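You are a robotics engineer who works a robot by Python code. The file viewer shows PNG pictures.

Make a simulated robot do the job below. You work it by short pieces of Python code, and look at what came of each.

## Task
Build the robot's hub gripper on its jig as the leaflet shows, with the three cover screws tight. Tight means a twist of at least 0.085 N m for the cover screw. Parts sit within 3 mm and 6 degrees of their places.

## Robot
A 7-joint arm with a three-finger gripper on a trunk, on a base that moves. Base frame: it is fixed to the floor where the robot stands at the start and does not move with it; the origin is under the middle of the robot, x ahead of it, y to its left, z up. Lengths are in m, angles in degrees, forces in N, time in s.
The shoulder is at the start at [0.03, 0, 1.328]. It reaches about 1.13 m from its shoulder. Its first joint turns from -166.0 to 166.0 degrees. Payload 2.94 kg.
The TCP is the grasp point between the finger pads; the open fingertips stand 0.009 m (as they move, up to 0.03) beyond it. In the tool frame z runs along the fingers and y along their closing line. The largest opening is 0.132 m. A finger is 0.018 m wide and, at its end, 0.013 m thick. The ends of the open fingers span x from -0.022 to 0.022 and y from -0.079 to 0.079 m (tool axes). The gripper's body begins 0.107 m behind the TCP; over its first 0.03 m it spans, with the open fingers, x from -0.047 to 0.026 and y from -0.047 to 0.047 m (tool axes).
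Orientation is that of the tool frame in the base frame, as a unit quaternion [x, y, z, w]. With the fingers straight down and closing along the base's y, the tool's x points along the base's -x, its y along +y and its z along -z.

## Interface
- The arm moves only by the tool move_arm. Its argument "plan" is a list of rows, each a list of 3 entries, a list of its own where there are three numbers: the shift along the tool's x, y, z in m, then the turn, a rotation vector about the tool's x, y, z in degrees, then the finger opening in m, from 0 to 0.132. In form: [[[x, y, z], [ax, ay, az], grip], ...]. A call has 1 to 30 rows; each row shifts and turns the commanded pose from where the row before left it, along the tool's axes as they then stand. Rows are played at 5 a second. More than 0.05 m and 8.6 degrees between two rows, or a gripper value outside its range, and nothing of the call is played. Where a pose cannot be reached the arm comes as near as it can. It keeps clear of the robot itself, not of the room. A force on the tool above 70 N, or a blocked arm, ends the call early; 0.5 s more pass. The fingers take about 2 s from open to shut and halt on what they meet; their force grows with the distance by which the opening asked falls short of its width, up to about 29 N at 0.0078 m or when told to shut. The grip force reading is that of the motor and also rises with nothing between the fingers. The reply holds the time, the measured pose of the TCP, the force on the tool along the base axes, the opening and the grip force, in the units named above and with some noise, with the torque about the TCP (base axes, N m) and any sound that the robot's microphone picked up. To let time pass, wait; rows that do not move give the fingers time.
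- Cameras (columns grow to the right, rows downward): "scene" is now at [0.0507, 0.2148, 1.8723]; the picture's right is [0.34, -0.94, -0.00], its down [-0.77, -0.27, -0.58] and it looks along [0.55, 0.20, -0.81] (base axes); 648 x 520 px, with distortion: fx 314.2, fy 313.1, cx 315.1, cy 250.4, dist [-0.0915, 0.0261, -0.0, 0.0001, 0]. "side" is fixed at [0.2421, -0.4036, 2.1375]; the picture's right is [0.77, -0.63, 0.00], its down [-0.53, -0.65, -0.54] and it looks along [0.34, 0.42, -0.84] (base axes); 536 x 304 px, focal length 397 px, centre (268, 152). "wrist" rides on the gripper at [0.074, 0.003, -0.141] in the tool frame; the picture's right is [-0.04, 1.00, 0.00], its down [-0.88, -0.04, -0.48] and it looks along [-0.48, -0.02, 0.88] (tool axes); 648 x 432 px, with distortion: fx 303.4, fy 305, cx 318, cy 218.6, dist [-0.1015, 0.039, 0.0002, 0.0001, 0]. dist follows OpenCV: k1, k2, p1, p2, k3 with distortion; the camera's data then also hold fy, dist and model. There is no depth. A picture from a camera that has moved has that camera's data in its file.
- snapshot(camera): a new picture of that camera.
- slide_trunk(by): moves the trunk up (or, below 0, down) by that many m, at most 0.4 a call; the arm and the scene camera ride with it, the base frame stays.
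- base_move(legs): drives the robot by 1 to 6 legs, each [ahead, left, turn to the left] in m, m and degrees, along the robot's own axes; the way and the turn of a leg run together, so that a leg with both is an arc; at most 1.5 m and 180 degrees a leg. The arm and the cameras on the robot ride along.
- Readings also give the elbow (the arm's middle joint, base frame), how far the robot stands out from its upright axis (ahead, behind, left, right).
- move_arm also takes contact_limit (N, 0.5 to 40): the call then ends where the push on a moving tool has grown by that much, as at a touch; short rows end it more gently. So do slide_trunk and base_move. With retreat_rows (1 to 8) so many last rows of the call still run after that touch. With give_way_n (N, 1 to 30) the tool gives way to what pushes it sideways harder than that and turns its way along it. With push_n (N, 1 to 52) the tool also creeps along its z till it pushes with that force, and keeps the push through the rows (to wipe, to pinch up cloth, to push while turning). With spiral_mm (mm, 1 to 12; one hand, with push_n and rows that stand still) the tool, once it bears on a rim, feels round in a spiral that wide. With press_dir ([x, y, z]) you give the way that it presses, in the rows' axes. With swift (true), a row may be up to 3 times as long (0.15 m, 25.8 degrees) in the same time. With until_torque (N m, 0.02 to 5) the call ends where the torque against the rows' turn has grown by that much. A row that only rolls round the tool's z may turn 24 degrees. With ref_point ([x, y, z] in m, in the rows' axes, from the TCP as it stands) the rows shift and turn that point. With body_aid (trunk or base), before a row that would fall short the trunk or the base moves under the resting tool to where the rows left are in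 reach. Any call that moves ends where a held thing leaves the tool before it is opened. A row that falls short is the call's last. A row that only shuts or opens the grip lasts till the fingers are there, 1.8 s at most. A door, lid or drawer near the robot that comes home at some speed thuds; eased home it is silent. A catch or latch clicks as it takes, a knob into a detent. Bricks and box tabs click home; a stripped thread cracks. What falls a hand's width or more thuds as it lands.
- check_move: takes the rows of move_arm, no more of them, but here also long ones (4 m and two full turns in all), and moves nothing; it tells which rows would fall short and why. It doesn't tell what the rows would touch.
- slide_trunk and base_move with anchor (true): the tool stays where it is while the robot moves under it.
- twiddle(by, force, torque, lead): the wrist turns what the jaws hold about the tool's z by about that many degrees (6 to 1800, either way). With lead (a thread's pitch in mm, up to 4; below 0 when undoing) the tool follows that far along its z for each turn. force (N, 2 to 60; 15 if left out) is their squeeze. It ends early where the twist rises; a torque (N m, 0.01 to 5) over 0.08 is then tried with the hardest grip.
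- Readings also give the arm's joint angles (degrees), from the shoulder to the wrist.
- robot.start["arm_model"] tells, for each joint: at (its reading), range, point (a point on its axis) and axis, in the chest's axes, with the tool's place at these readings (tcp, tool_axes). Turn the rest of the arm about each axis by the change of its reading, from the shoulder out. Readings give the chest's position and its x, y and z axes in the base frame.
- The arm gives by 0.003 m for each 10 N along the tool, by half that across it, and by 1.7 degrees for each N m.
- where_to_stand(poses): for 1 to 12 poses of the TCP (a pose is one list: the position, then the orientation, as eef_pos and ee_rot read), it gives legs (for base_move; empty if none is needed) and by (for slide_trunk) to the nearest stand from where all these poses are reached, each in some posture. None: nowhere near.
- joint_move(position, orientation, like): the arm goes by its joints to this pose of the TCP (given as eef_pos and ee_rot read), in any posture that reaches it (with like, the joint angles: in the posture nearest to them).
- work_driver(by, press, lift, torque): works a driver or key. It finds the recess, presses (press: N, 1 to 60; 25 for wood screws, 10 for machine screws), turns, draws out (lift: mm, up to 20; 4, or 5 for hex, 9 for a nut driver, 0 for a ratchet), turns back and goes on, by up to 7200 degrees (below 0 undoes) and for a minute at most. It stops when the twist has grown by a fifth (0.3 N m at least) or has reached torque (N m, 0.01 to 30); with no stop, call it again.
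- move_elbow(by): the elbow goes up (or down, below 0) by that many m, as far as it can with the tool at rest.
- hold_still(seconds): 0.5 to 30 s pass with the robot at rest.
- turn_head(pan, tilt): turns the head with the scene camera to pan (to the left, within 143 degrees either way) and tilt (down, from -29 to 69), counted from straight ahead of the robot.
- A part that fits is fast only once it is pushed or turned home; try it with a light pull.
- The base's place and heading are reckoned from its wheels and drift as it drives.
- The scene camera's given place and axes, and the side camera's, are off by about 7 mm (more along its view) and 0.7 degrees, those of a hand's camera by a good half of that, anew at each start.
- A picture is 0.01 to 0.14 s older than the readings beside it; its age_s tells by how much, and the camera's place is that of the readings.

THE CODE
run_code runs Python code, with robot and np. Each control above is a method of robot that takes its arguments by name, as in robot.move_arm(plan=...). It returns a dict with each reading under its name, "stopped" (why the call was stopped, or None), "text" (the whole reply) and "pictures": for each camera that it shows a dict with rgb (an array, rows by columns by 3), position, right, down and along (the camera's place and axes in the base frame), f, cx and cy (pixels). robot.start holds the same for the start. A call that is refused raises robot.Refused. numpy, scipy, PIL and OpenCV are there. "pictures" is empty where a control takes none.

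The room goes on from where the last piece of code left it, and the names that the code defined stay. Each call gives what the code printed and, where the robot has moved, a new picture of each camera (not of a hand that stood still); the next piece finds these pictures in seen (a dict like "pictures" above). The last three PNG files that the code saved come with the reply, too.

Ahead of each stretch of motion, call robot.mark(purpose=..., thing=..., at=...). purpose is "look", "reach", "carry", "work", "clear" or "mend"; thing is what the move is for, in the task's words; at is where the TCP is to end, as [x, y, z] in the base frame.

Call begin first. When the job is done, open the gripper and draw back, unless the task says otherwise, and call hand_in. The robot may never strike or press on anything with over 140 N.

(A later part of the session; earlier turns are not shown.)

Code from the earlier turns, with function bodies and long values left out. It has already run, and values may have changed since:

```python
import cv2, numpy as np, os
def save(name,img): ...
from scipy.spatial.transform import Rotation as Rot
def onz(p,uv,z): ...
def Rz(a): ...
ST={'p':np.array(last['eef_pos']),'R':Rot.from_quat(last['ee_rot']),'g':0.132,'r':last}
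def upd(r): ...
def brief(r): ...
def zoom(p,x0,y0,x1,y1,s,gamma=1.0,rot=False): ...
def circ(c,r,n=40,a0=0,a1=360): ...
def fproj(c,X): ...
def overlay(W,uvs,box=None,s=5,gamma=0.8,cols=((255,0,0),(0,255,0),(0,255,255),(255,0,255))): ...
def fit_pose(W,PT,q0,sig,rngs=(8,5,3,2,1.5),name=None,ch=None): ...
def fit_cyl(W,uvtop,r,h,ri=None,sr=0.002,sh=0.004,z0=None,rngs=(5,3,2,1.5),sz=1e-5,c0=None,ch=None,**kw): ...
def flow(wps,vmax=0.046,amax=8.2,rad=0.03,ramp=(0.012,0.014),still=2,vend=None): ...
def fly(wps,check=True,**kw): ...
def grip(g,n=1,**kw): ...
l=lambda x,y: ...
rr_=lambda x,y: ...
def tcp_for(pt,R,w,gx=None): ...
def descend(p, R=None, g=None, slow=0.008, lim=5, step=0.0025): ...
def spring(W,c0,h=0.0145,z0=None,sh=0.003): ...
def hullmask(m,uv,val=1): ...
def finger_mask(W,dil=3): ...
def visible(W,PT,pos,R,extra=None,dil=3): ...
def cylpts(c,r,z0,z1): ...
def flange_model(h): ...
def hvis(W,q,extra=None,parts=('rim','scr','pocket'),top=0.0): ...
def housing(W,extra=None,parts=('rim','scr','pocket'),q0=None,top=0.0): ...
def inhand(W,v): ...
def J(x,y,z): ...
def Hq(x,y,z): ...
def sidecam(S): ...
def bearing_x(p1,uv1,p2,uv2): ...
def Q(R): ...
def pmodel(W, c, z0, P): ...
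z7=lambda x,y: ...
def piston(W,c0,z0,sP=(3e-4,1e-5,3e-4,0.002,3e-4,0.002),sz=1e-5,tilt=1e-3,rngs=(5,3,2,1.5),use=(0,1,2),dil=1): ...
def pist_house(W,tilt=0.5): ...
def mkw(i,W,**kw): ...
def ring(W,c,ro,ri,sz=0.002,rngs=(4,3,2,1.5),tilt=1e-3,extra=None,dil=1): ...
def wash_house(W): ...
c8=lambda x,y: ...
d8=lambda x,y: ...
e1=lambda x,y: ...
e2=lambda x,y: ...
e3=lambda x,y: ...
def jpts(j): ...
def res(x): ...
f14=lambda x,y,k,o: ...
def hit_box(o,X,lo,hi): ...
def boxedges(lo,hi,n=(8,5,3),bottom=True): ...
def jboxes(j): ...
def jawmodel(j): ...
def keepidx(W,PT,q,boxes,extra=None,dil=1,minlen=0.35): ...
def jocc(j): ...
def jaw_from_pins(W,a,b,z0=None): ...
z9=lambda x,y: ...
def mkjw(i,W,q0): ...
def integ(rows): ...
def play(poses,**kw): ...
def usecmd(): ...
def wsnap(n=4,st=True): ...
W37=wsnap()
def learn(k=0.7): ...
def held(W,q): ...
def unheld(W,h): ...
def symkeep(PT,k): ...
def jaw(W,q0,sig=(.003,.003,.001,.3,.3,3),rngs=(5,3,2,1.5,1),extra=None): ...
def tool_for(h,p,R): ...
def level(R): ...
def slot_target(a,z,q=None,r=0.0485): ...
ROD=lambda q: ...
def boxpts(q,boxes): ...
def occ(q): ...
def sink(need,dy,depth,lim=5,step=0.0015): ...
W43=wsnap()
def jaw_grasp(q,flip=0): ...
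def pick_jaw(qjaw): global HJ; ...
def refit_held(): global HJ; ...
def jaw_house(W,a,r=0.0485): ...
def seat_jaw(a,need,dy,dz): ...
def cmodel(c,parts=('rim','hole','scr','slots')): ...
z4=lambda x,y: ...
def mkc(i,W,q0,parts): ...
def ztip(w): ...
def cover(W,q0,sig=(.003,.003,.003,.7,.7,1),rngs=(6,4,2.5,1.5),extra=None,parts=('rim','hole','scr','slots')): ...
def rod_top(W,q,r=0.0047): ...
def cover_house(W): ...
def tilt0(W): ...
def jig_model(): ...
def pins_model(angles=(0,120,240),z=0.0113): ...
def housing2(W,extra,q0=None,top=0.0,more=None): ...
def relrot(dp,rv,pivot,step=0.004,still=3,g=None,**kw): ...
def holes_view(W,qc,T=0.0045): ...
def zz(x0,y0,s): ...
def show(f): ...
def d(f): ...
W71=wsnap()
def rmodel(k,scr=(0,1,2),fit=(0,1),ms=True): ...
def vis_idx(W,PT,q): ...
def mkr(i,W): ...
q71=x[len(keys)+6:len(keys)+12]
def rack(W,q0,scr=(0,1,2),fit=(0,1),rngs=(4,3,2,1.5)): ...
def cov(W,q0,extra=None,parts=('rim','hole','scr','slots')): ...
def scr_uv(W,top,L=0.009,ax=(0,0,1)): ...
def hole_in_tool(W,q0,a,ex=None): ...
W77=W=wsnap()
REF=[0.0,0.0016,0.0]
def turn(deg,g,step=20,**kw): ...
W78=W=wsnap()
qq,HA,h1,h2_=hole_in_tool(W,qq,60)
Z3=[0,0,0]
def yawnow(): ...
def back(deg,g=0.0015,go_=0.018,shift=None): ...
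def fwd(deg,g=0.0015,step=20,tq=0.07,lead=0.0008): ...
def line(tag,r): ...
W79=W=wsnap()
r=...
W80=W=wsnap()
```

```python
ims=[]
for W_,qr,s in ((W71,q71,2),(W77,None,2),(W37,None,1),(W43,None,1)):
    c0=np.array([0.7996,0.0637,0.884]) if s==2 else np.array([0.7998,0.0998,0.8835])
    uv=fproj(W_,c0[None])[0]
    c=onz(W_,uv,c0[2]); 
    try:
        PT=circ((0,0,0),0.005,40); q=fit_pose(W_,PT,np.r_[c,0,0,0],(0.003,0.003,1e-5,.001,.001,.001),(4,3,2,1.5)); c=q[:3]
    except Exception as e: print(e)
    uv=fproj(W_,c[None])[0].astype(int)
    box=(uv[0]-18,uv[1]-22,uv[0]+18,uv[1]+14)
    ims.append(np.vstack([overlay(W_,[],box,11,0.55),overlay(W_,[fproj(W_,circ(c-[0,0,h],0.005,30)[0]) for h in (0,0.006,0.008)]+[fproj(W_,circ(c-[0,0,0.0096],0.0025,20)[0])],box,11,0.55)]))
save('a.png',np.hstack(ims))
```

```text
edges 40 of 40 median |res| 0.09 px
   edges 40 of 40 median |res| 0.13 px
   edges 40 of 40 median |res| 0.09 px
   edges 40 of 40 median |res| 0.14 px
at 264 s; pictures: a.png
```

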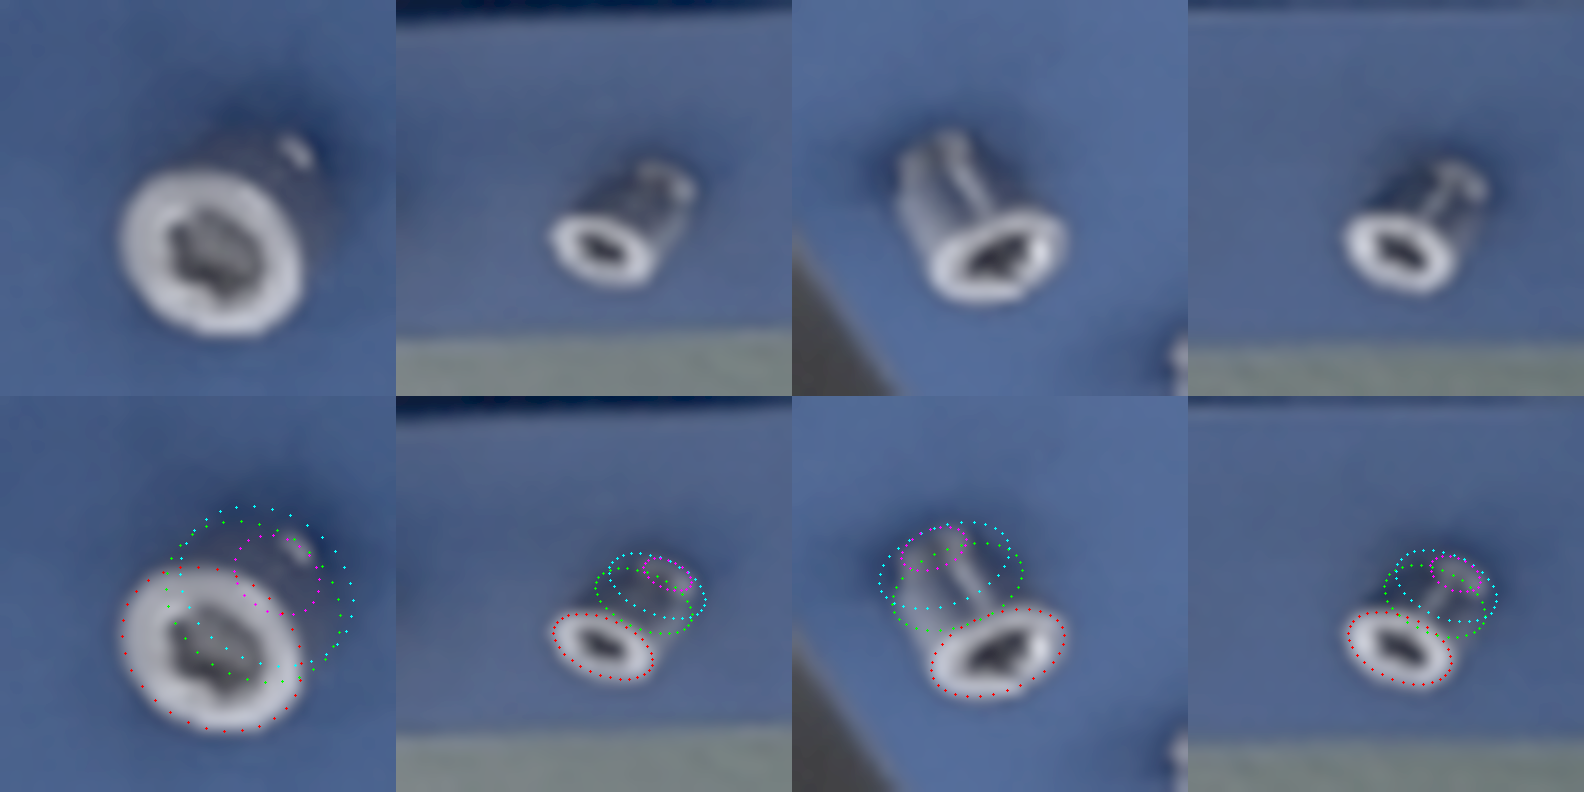

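```python
tot=1020
for i in range(6):
    lift=None if i<3 else [0,0,-0.0003]
    r=back(210 if i==0 else 210,g=0.003,shift=lift) if i else back(195,g=0.003)
    line('back',r)
    r=fwd(210,g=0.003,step=21,tq=0.055); line('fwd ',r); tot+=210
    if r['stopped'] or r['force'][2]>5: break
print(tot,r['text'])
W81=W=wsnap()
qq2,HA,h1,h2_=hole_in_tool(W,qq,60)
save('b.png',zoom(W,280,150,360,240,10,0.6))
```

```text
back t 268.1 p [0.6153, 0.3653, 0.9687] yaw 74.9 F [1.3, -2.8, -0.3] M [-0.09, -0.03, 0.04] w 0.0056 gf 19.2 None 
fwd  t 269.2 p [0.6155, 0.3655, 0.9698] yaw 38.6 F [0.5, 0.8, 2.2] M [0.03, 0.03, 0.02] w 0.0 gf 0.2 stopped in row 4: the held thing left the tool; the commanded pose is now the measured one 
1230 time_s: 269.2
eef_pos: [0.6155, 0.3655, 0.9698]
ee_rot: [-0.331, 0.944, -0.001, 0.001]
force: [0.5, 0.8, 2.2]
moment: [0.03, 0.03, 0.02]
width: 0.0
gripper_force: 0.2
joint angles: [-2.9, 11.5, 46.9, 107.2, 0.1, 14.0, -35.8]
elbow: [0.4661, 0.3559, 1.6295]
joints allow a turn about the tool's z of: [210.0, -130.0]
trunk travel left (down, up): [-0.392, 0.148]
robot x, y, heading: [0.1784, 0.34, -0.1]
stands out: [0.484, 0.291, 0.301, 0.27]
chest position: [0.1843, 0.3448, 1.3273]
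chest axes: [[1.0, 0.0005, -0.0038], [-0.0005, 1.0, -0.0012], [0.0038, 0.0012, 1.0]]
head pan, tilt: [19.7, 54.1]
stopped in row 4: the held thing left the tool; the commanded pose is now the measured one
  tcp [0.6143 0.3653 0.9692] (read [0.6155 0.3657 0.9698] ) ypr [38.74 -0.1  -0.18] F [0.2, -0.4, 1.2] w 0.0
  meas-cmd [-0.631  -1.7257 -0.9318] [-0.5072  0.2296 38.9251]
   edges 57 of 141 median |res| 0.49 px
  cover [ 0.5954  0.3307  0.9433 -0.395  -0.0762  1.1852]
   edges 73 of 73 median |res| 0.24 px
   edges 71 of 71 median |res| 0.25 px
  housing [ 0.5933  0.3266  0.9341 -0.4039 -0.0431  1.5291] sd [0.0001 0.0002 0.0002 0.096  0.0935 0.0494]
  hole (cover) [-1.6995  0.657  26.0431]  (flange) [ 2.6236 -0.9507 30.7797]
at 270 s; pictures: scene, wrist, side, b.png
```

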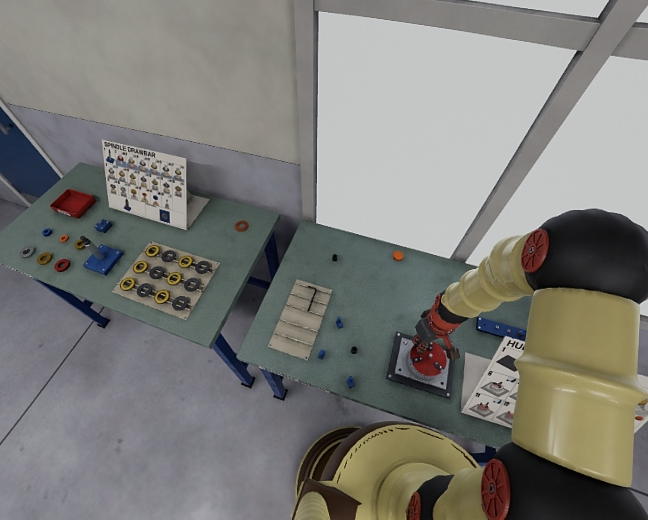

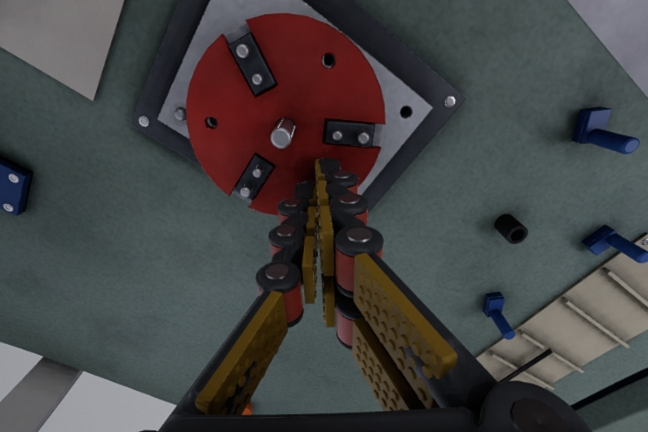

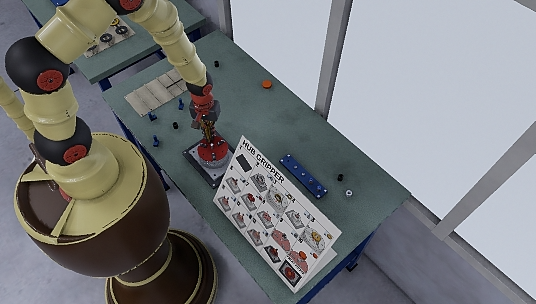

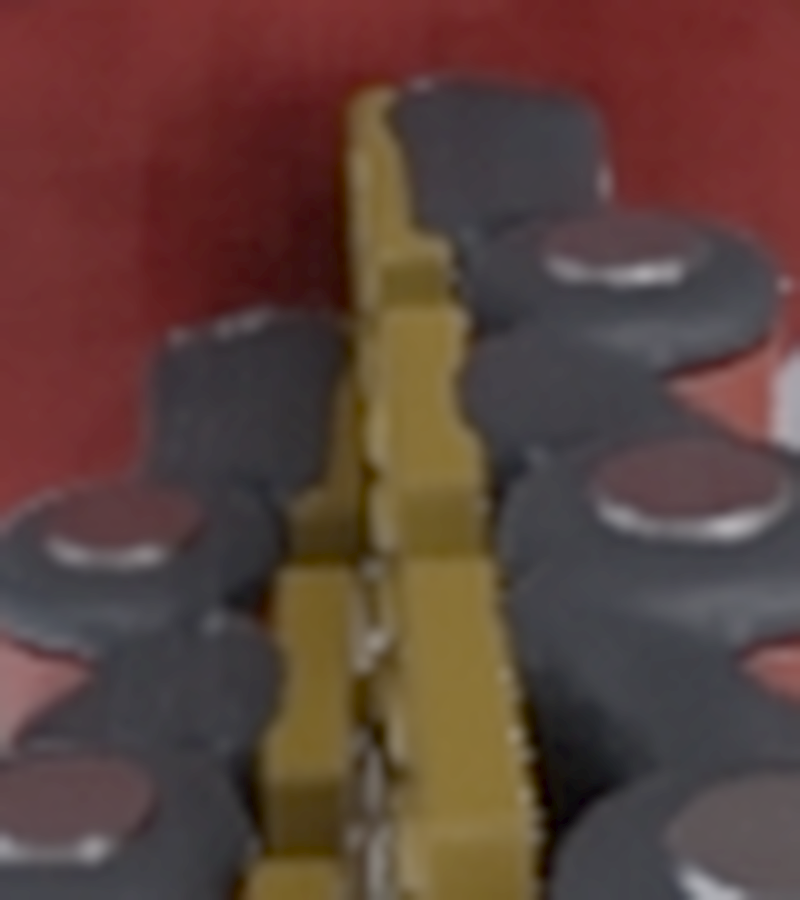

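```python
robot.mark(purpose='mend',thing='cover screw',at=[round(float(v),4) for v in ST['p']])
r=robot.move_arm(plan=[[Z3,Z3,0.02]]); upd(r); ST['g']=0.02; line('open',r)
W82=W=wsnap()
qq2,HA,h1,h2_=hole_in_tool(W,np.r_[0.5935,0.327,0.9395,0,0,1.5],60)
save('b.png',zoom(W,280,150,360,240,10,0.6))
```

```text
open t 270.4 p [0.6156, 0.3655, 0.9691] yaw 38.7 F [0.7, -1.0, 3.3] M [-0.03, 0.04, 0.03] w 0.02 gf 0.1 None 
  tcp [0.6149 0.3662 0.9705] (read [0.6156 0.3655 0.969 ] ) ypr [38.74 -0.02 -0.19] F [0.9, -0.3, 3.2] w 0.02
  meas-cmd [-0.0287 -0.8414  0.3787] [-0.488   0.3087 38.9296]
   edges 157 of 157 median |res| 0.27 px
  cover [ 0.5935  0.328   0.9405 -0.3747  0.0074  1.4458]
   edges 72 of 72 median |res| 0.30 px
   edges 67 of 69 median |res| 0.30 px
  housing [ 0.5932  0.328   0.9348 -0.388  -0.0353  1.4848] sd [0.0001 0.0002 0.0002 0.0969 0.0951 0.0496]
  hole (cover) [ 2.5687 -0.3644 30.2054]  (flange) [ 2.7861 -0.0974 31.4261]
at 271 s; pictures: scene, wrist, side, b.png
```

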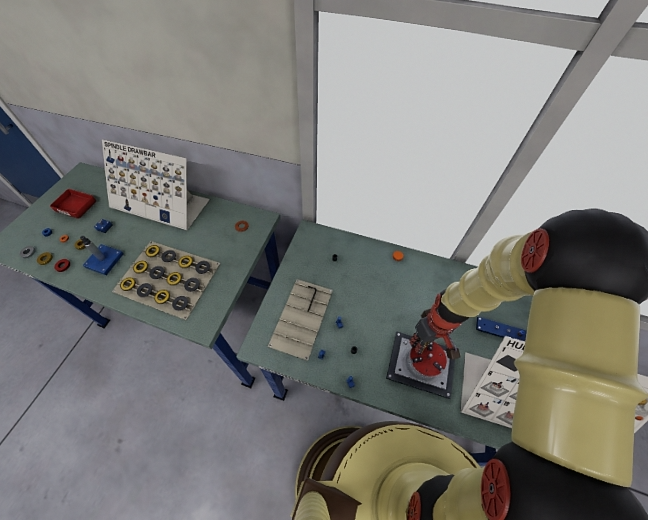

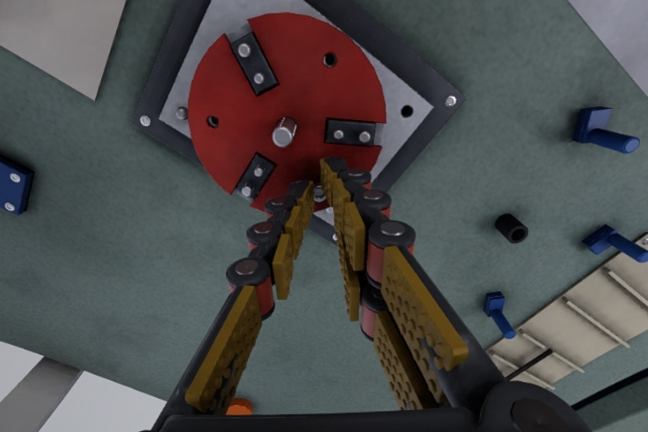

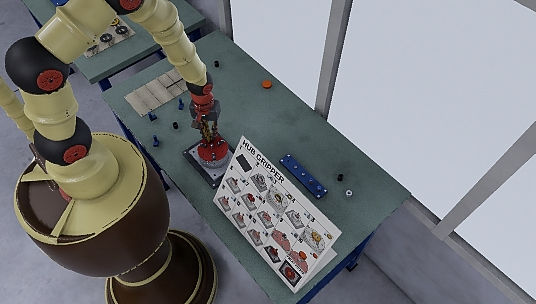

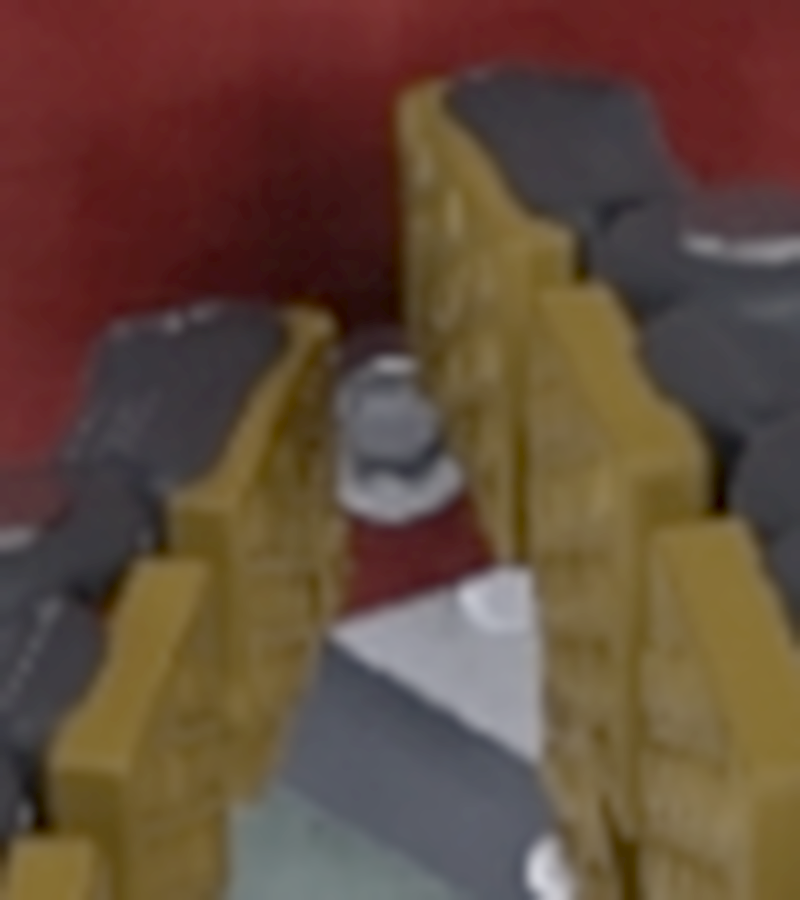

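```python
ims=[]
for W_,h in ((W77,(2.15,0.8,30.5)),(W78,(2.5,1.08,30.87)),(W79,(2.5,1.03,29.67)),(W80,(2.42,1.02,29.02)),(W82,(2.7,-0.2,30.8))):
    h=np.array(h)/1000
    uvs=[fproj(W_,np.array([inhand(W_,v) for v in circ(h-[0,0,dz],0.005,36)[0]])) for dz in (0.006,0.009,0.012)]
    ims.append(np.vstack([overlay(W_,[],(306,180,332,212),12,0.55),overlay(W_,uvs,(306,180,332,212),12,0.55)]))
save('a.png',np.hstack(ims))
```

```text
at 271 s; pictures: a.png
```

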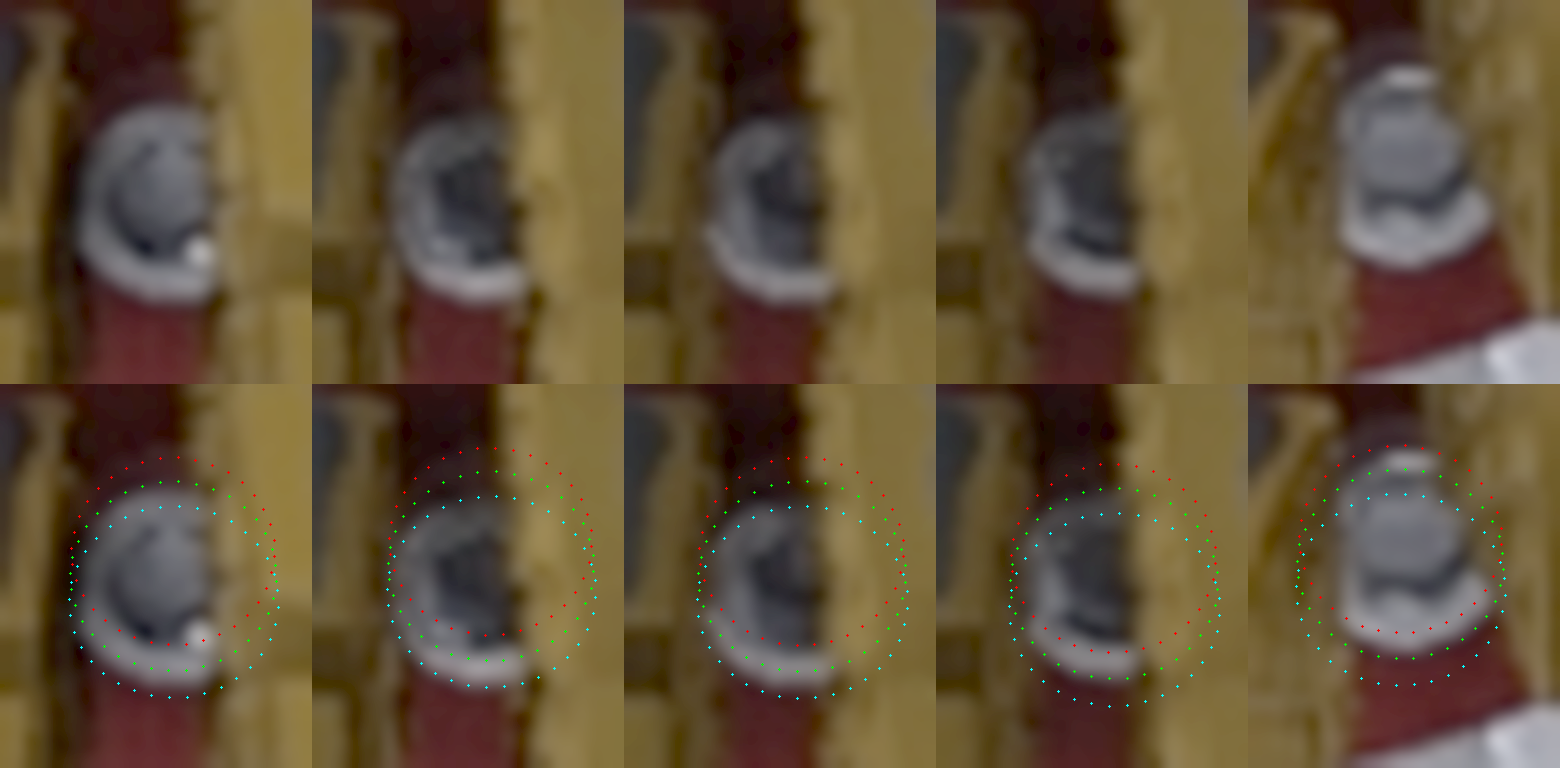

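```python
r=robot.move_arm(plan=[[[0,0,-0.002],Z3,0.02],[[0.0003,-0.0011,0],Z3,0.02],[Z3,Z3,0.02]]); upd(r); line('up',r)
W83=W=wsnap()
qq2,HA,h1,h2_=hole_in_tool(W,qq2,60)
save('b.png',zoom(W,280,150,360,240,10,0.6))
```

```text
up t 271.8 p [0.6144, 0.3648, 0.9714] yaw 38.7 F [0.0, 0.3, 0.4] M [0.01, 0.01, 0.0] w 0.02 gf 0.0 None 
  tcp [0.6146 0.3644 0.972 ] (read [0.6145 0.3648 0.9714] ) ypr [38.7  -0.14 -0.25] F [-0.5, -0.9, 0.7] w 0.02
  meas-cmd [-0.3921 -2.6179  1.8675] [-0.5805  0.2083 38.8838]
   edges 154 of 154 median |res| 0.27 px
  cover [ 0.5936  0.327   0.9407 -0.4676  0.0283  1.3331]
   edges 73 of 73 median |res| 0.30 px
   edges 72 of 73 median |res| 0.28 px
  housing [ 0.5935  0.3268  0.935  -0.4046 -0.0547  1.487 ] sd [0.0001 0.0002 0.0002 0.0961 0.093  0.05  ]
  hole (cover) [ 1.7184 -0.0917 31.6098]  (flange) [ 1.9365  0.0094 32.6607]
at 272 s; pictures: scene, wrist, side, b.png
```

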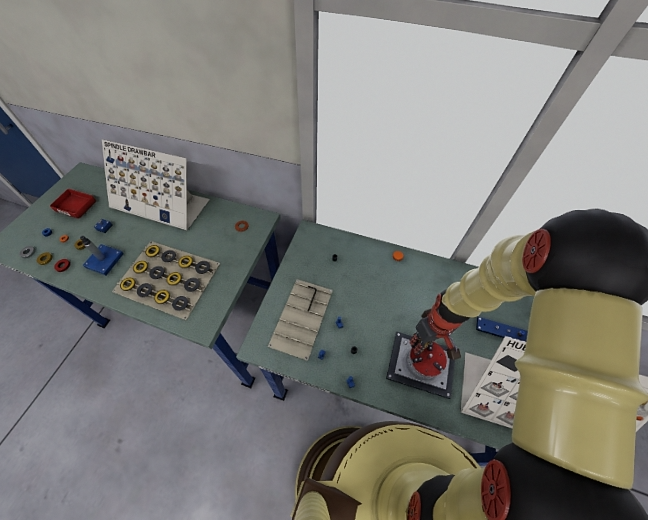

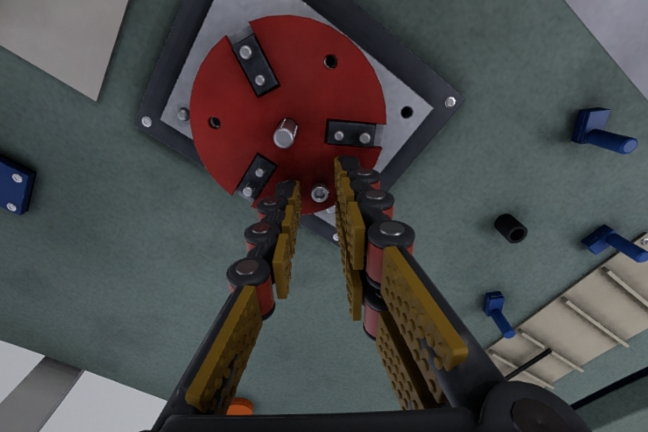

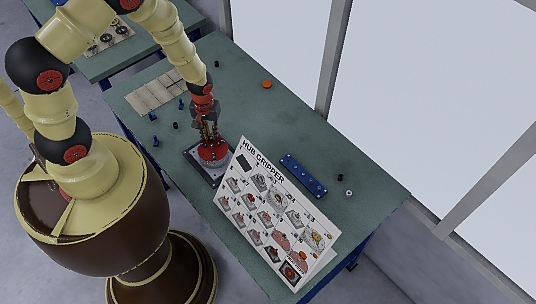

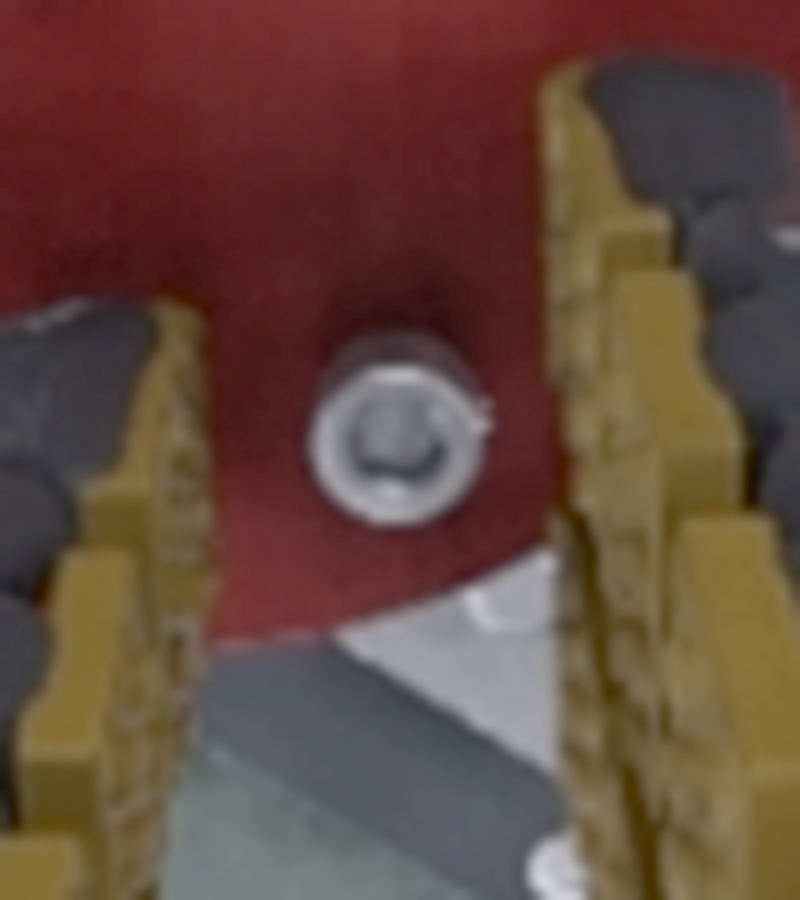

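```python
def head_h(W,H,h0=0.008):
    # height of the head's top over the cover, with the head on the hole's axis
    PT=visible(W,circ((0,0,0),0.0049,40),H+[0,0,h0],Rot.identity(),None,0)
    q=fit_pose(W,PT,np.r_[H+[0,0,h0],0,0,0],(0.0002,0.0002,0.004,.001,.001,.001),(3,2,1.5)); head_h.uv=fit_pose.uv
    print('  head',(q[:3]-H)*1000); return q[2]-H[2]
head_h(W,HA)
rows=[[[-0.0006,-0.0010,0.001],Z3,0.02]]+[[[0,0,0.001],Z3,0.02]]*10
r=robot.move_arm(plan=rows,contact_limit=2.5); upd(r); line('down',r)
W84=W=wsnap()
qq2,HA,h1,h2_=hole_in_tool(W,qq2,60)
head_h(W,HA)
save('b.png',overlay(W,[head_h.uv],(280,150,360,240),10,0.6))
```

```text
edges 40 of 40 median |res| 0.20 px
  head [-0.3152  0.2459  7.1608]
down t 274.4 p [0.617, 0.3639, 0.9655] yaw 38.7 F [-1.5, 1.6, 2.1] M [0.03, 0.01, 0.02] w 0.02 gf 0.0 stopped in row 8: the force on the tool changed by as much as was asked; the commanded pose now lies on the row's line, as far along as the tool got 
  tcp [0.6166 0.3644 0.9645] (read [0.617  0.3639 0.9655] ) ypr [38.68  0.1  -0.14] F [-1.2, 1.8, 1.5] w 0.02
  meas-cmd [ 1.6225 -2.6723 -5.6056] [-0.3953  0.4064 38.8703]
   edges 152 of 153 median |res| 0.34 px
  cover [ 0.5935  0.3277  0.9394 -0.4342  0.0699  1.344 ]
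   edges 70 of 70 median |res| 0.26 px
   edges 66 of 66 median |res| 0.23 px
  housing [ 0.5932  0.3276  0.9336 -0.3932 -0.0392  1.432 ] sd [0.0001 0.0002 0.0002 0.0968 0.0952 0.0478]
  hole (cover) [ 2.8394  1.6555 25.4414]  (flange) [ 3.1497  1.9041 26.6585]
   edges 40 of 40 median |res| 0.18 px
  head [-0.2774  0.1645  7.2888]
at 275 s; pictures: scene, wrist, side, b.png
```

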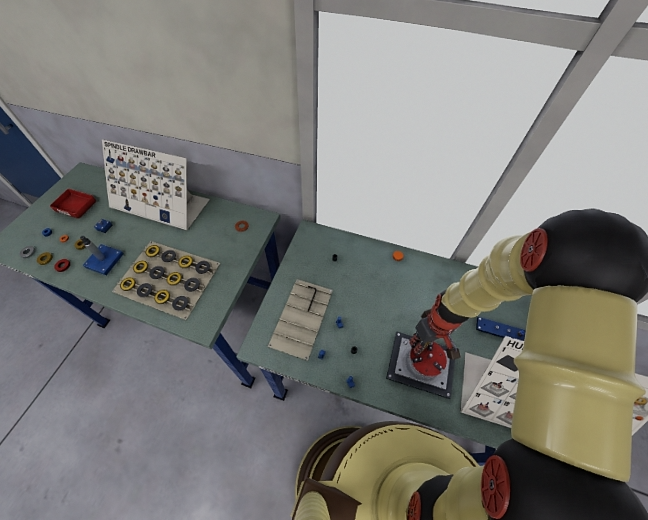

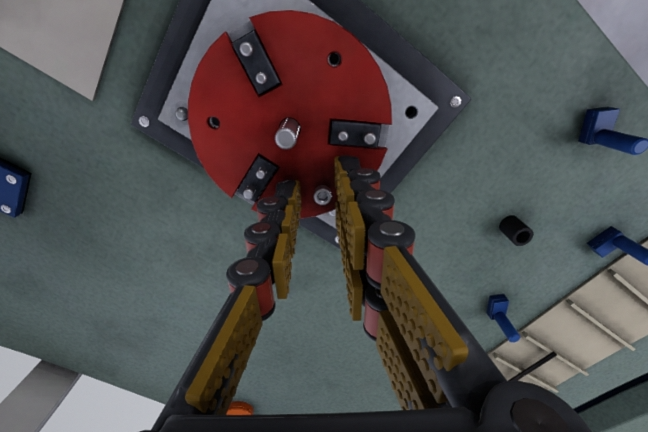

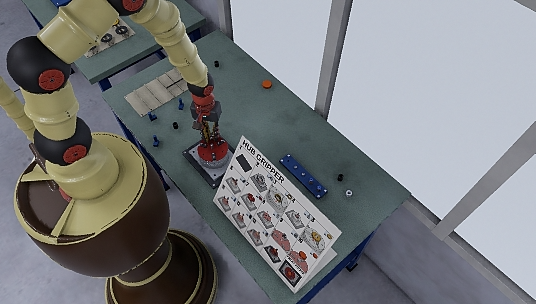

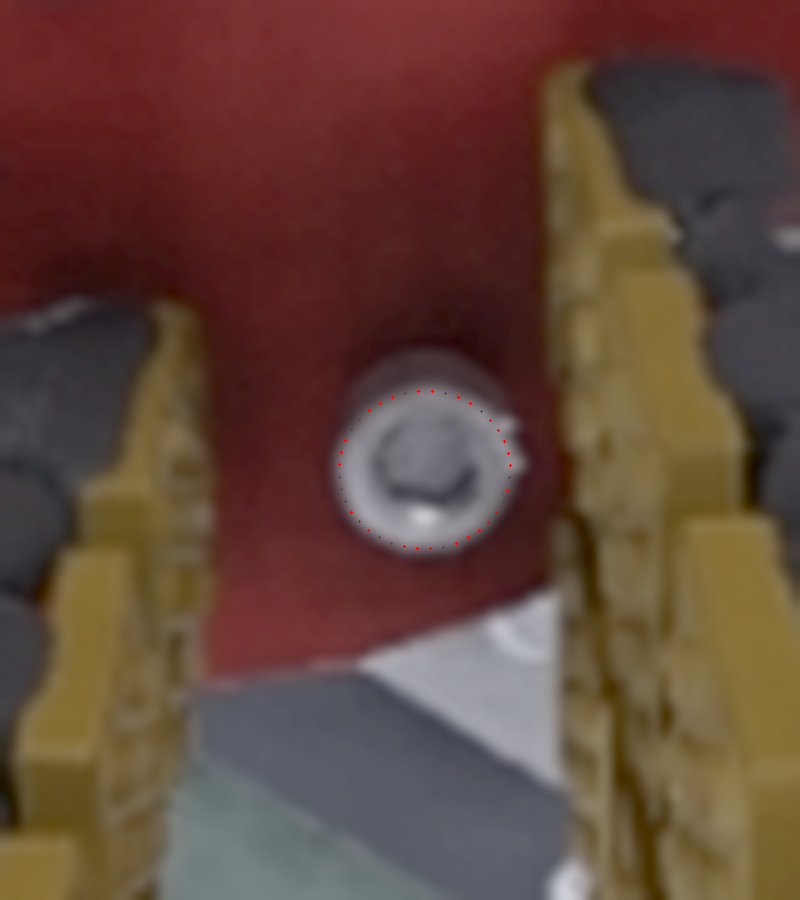

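```python
robot.mark(purpose='work',thing='cover screw',at=[0.616,0.365,0.9662])
r=robot.move_arm(plan=[[[0.0005,0.0006,-0.0007],Z3,0.02],[Z3,Z3,0.003]]); upd(r); line('grip',r)
r=fwd(165,g=0.003,step=21,tq=0.055,lead=0); line('fwd ',r)
if not r['stopped']:
    for i in range(3):
        r=back(190,g=0.003); line('back',r)
        r=fwd(190,g=0.003,step=21.2,tq=0.055,lead=0); line('fwd ',r)
        if r['stopped'] or r['force'][2]>5: break
print(r['text'])
W85=W=wsnap()
save('b.png',zoom(W,280,150,360,240,10,0.6))
```

```text
grip t 275.9 p [0.6147, 0.3646, 0.9649] yaw 38.6 F [-2.1, -1.4, -0.2] M [0.07, 0.05, 0.03] w 0.0072 gf 13.5 None 
fwd  t 278.4 p [0.6135, 0.3669, 0.9649] yaw -126.1 F [-0.2, -2.0, -3.8] M [-0.01, 0.0, 0.01] w 0.006 gf 10.8 None 
back t 283.6 p [0.6162, 0.3654, 0.9683] yaw 64.0 F [0.8, -0.9, 4.0] M [-0.05, -0.04, -0.07] w 0.0 gf 23.0 None 
fwd  t 284.4 p [0.6159, 0.3657, 0.9695] yaw 43.7 F [0.2, -0.3, 1.4] M [-0.02, -0.01, 0.01] w 0.0035 gf 0.1 stopped in row 3: the held thing left the tool; the commanded pose is now the measured one 
time_s: 284.4
eef_pos: [0.6159, 0.3657, 0.9695]
ee_rot: [-0.372, 0.928, -0.002, 0.001]
force: [0.2, -0.3, 1.4]
moment: [-0.02, -0.01, 0.01]
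width: 0.0035
gripper_force: 0.1
joint angles: [-3.0, 11.7, 46.6, 107.2, -0.4, 14.2, -40.2]
elbow: [0.4705, 0.3578, 1.6298]
joints allow a turn about the tool's z of: [210.0, -130.0]
trunk travel left (down, up): [-0.392, 0.148]
robot x, y, heading: [0.1784, 0.34, -0.1]
stands out: [0.487, 0.291, 0.301, 0.27]
chest position: [0.1845, 0.3457, 1.3276]
chest axes: [[1.0, 0.0004, -0.0039], [-0.0004, 1.0, -0.0011], [0.0039, 0.0011, 1.0]]
head pan, tilt: [19.7, 54.1]
stopped in row 3: the held thing left the tool; the commanded pose is now the measured one
  tcp [0.6161 0.3648 0.9696] (read [0.616  0.3657 0.9695] ) ypr [43.51 -0.18 -0.2 ] F [0.6, 0.2, 2.2] w 0.0038
  meas-cmd [ 1.1634 -2.245  -0.4864] [-0.5706  0.1536 43.6939]
at 285 s; pictures: scene, wrist, side, b.png
```

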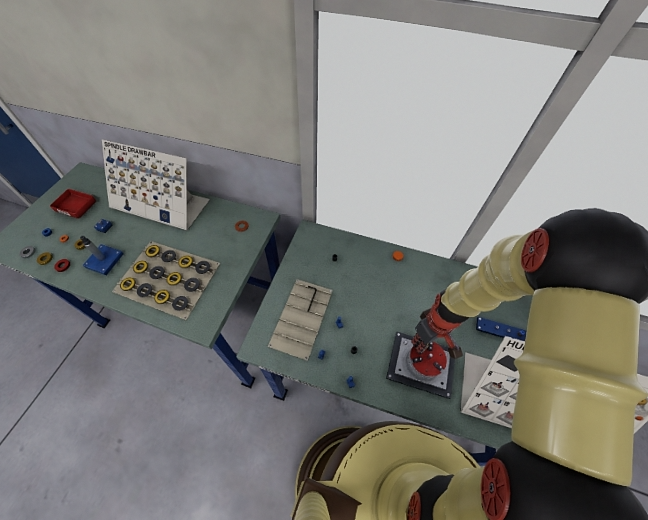

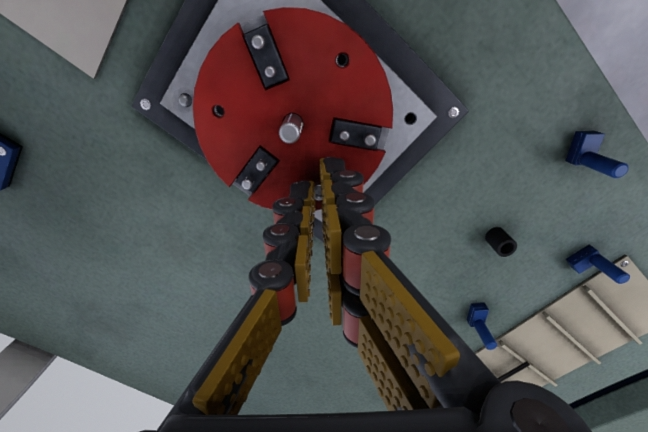

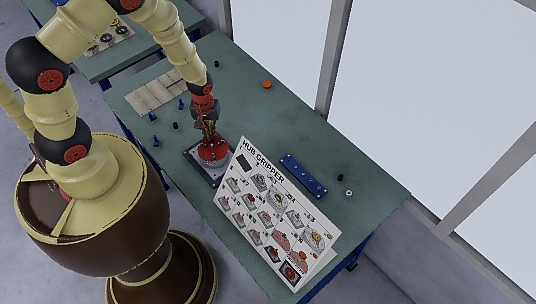

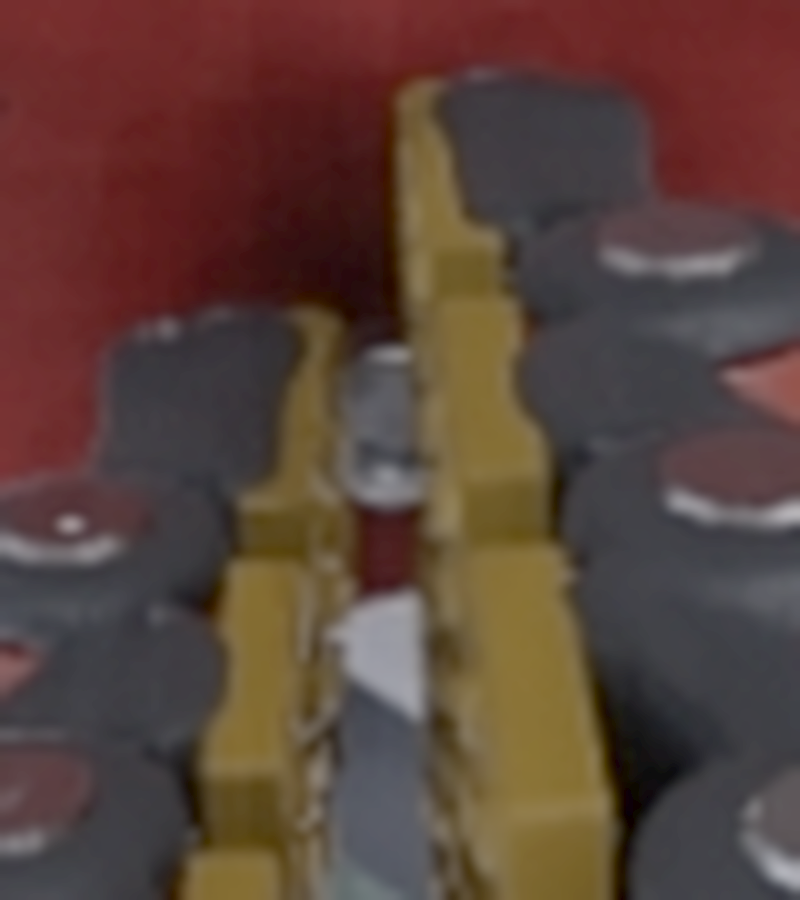

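```python
robot.mark(purpose='mend',thing='cover screw',at=[0.616,0.365,0.9655])
r=robot.move_arm(plan=[[[0,0,-0.0015],Z3,0.016],[Z3,Z3,0.016]]); upd(r); line('up',r)
W86=W=wsnap()
qq2,HA,h1,h2_=hole_in_tool(W,qq2,60)
head_h(W,HA,0.007)
save('b.png',overlay(W,[head_h.uv],(280,150,360,240),10,0.6))
```

```text
up t 286.4 p [0.6147, 0.3653, 0.9686] yaw 43.7 F [-0.7, -0.1, -0.1] M [-0.01, -0.02, 0.05] w 0.0161 gf 0.0 None 
  tcp [0.6162 0.3654 0.9707] (read [0.6146 0.3653 0.9687] ) ypr [43.62 -0.45 -0.11] F [0.4, -0.5, -0.4] w 0.0161
  meas-cmd [ 1.2126 -1.5961  0.5582] [-0.5815 -0.1361 43.8095]
   edges 154 of 155 median |res| 0.35 px
  cover [ 0.5943  0.3275  0.9409 -0.4344  0.0061  1.3268]
   edges 74 of 74 median |res| 0.30 px
   edges 74 of 74 median |res| 0.25 px
  housing [ 0.5941  0.3273  0.935  -0.3884 -0.0573  1.4591] sd [0.0001 0.0002 0.0002 0.0927 0.0931 0.0476]
  hole (cover) [ 2.9029  0.3414 30.0263]  (flange) [ 3.1784  0.5149 31.3454]
   edges 40 of 40 median |res| 0.18 px
  head [-0.3053  0.177   6.8288]
at 287 s; pictures: scene, wrist, side, b.png
```

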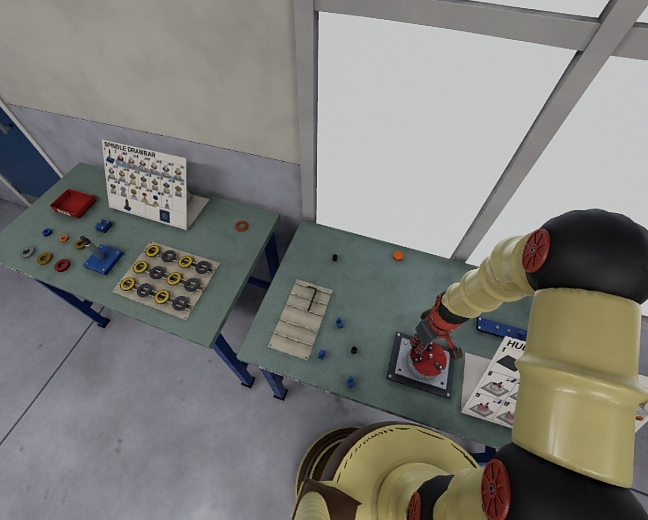

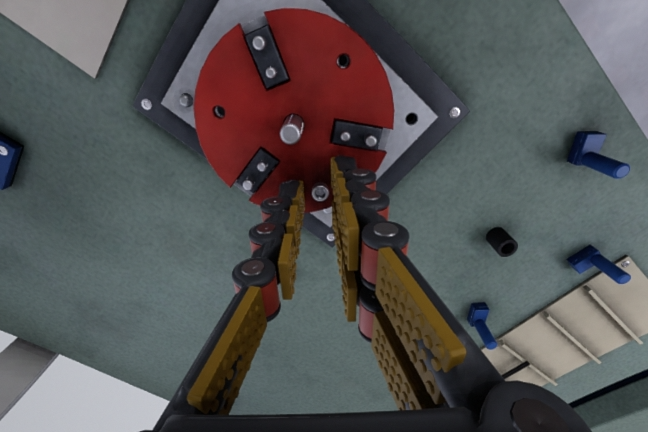

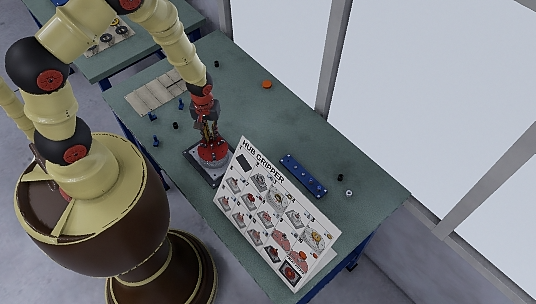

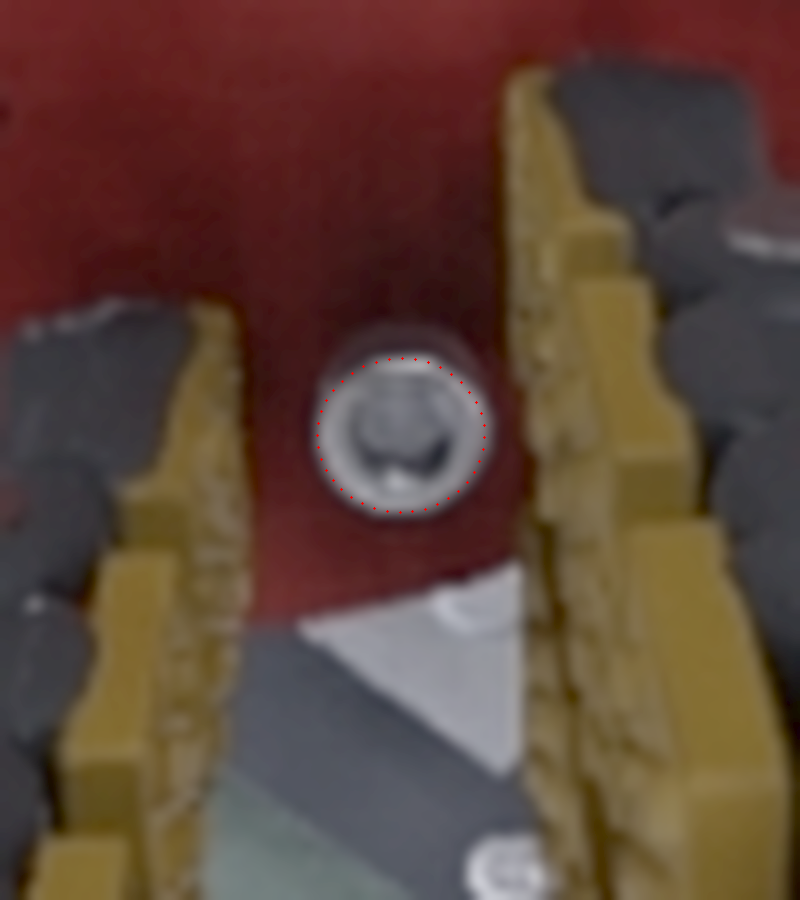

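```python
robot.mark(purpose='work',thing='cover screw',at=[0.616,0.365,0.965])
def touch(first=Z3,g=0.016,n=7,lim=3.0):
    rows=[[[first[0],first[1],0.0012],Z3,g]]+[[[0,0,0.001],Z3,g]]*n
    r=robot.move_arm(plan=rows,contact_limit=lim); upd(r); line('touch',r); return r
def close(g=0.003):
    r=robot.move_arm(plan=[[Z3,Z3,g]]); upd(r); ST['g']=g; line('close',r); return r
def fwd2(deg,g=0.003,step=21.2,tq=0.055,push=2):
    n=int(np.ceil(deg/step)); rows=[[Z3,[0,0,deg/n],g] for _ in range(n)]
    r=robot.move_arm(plan=rows,ref_point=REF,until_torque=tq,push_n=push); upd(r); line('fwd  ',r); return r
def back2(deg,go_=0.016,up=0.001):
    n=int(np.ceil(deg/23.5))
    rows=[[Z3,Z3,go_]]+[[[0,0,-up if i==0 else 0],[0,0,-deg/n],go_] for i in range(n)]
    r=robot.move_arm(plan=rows,ref_point=REF); upd(r); ST['g']=go_; line('back ',r); return r
r=touch([0.0003,-0.0003])
r=close()
Wa=wsnap(); _=hole_in_tool(Wa,qq2,60)
if r['width']>0.004:
    r=fwd2(170)
W87=W=wsnap()
save('b.png',np.hstack([zoom(Wa,280,150,360,240,8,0.6),zoom(W,280,150,360,240,8,0.6)]))
```

```text
touch t 288.6 p [0.6148, 0.3666, 0.9653] yaw 43.5 F [0.4, 0.3, 0.9] M [0.0, -0.02, -0.01] w 0.0161 gf 0.0 stopped in row 6: the force on the tool changed by as much as was asked; the commanded pose now lies on the row's line, as far along as the tool got 
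close t 289.4 p [0.6159, 0.3653, 0.9643] yaw 43.7 F [-1.8, 1.1, 0.6] M [0.03, 0.07, -0.01] w 0.0071 gf 15.7 None 
  tcp [0.616  0.3641 0.9637] (read [0.6162 0.3649 0.9644] ) ypr [43.56 -0.17 -0.24] F [-0.4, -0.3, -0.2] w 0.005
  meas-cmd [ 1.0879 -2.8855 -6.4309] [-0.6042  0.1788 43.751 ]
   edges 146 of 146 median |res| 0.33 px
  cover [ 0.5944  0.3268  0.9394 -0.4341  0.012   1.2073]
   edges 65 of 65 median |res| 0.33 px
   edges 65 of 65 median |res| 0.30 px
  housing [ 0.5941  0.3266  0.9336 -0.364  -0.054   1.4373] sd [0.0002 0.0002 0.0002 0.0968 0.0951 0.05  ]
  hole (cover) [ 2.1711  0.5014 24.5546]  (flange) [ 2.5129  0.764  25.8058]
fwd   t 292.8 p [0.6129, 0.3669, 0.9636] yaw -126.6 F [1.8, 2.2, 1.7] M [-0.01, -0.05, 0.01] w 0.005 gf 21.3 None 
  tcp [0.6133 0.3649 0.9637] (read [0.6129 0.3669 0.9637] ) ypr [-126.55   -0.38    0.01] F [3.0, -0.6, 0.6] w 0.005
  meas-cmd [-1.6367 -2.109  -6.4042] [   0.6882    0.197  -126.3641]
at 293 s; pictures: scene, wrist, side, b.png
```

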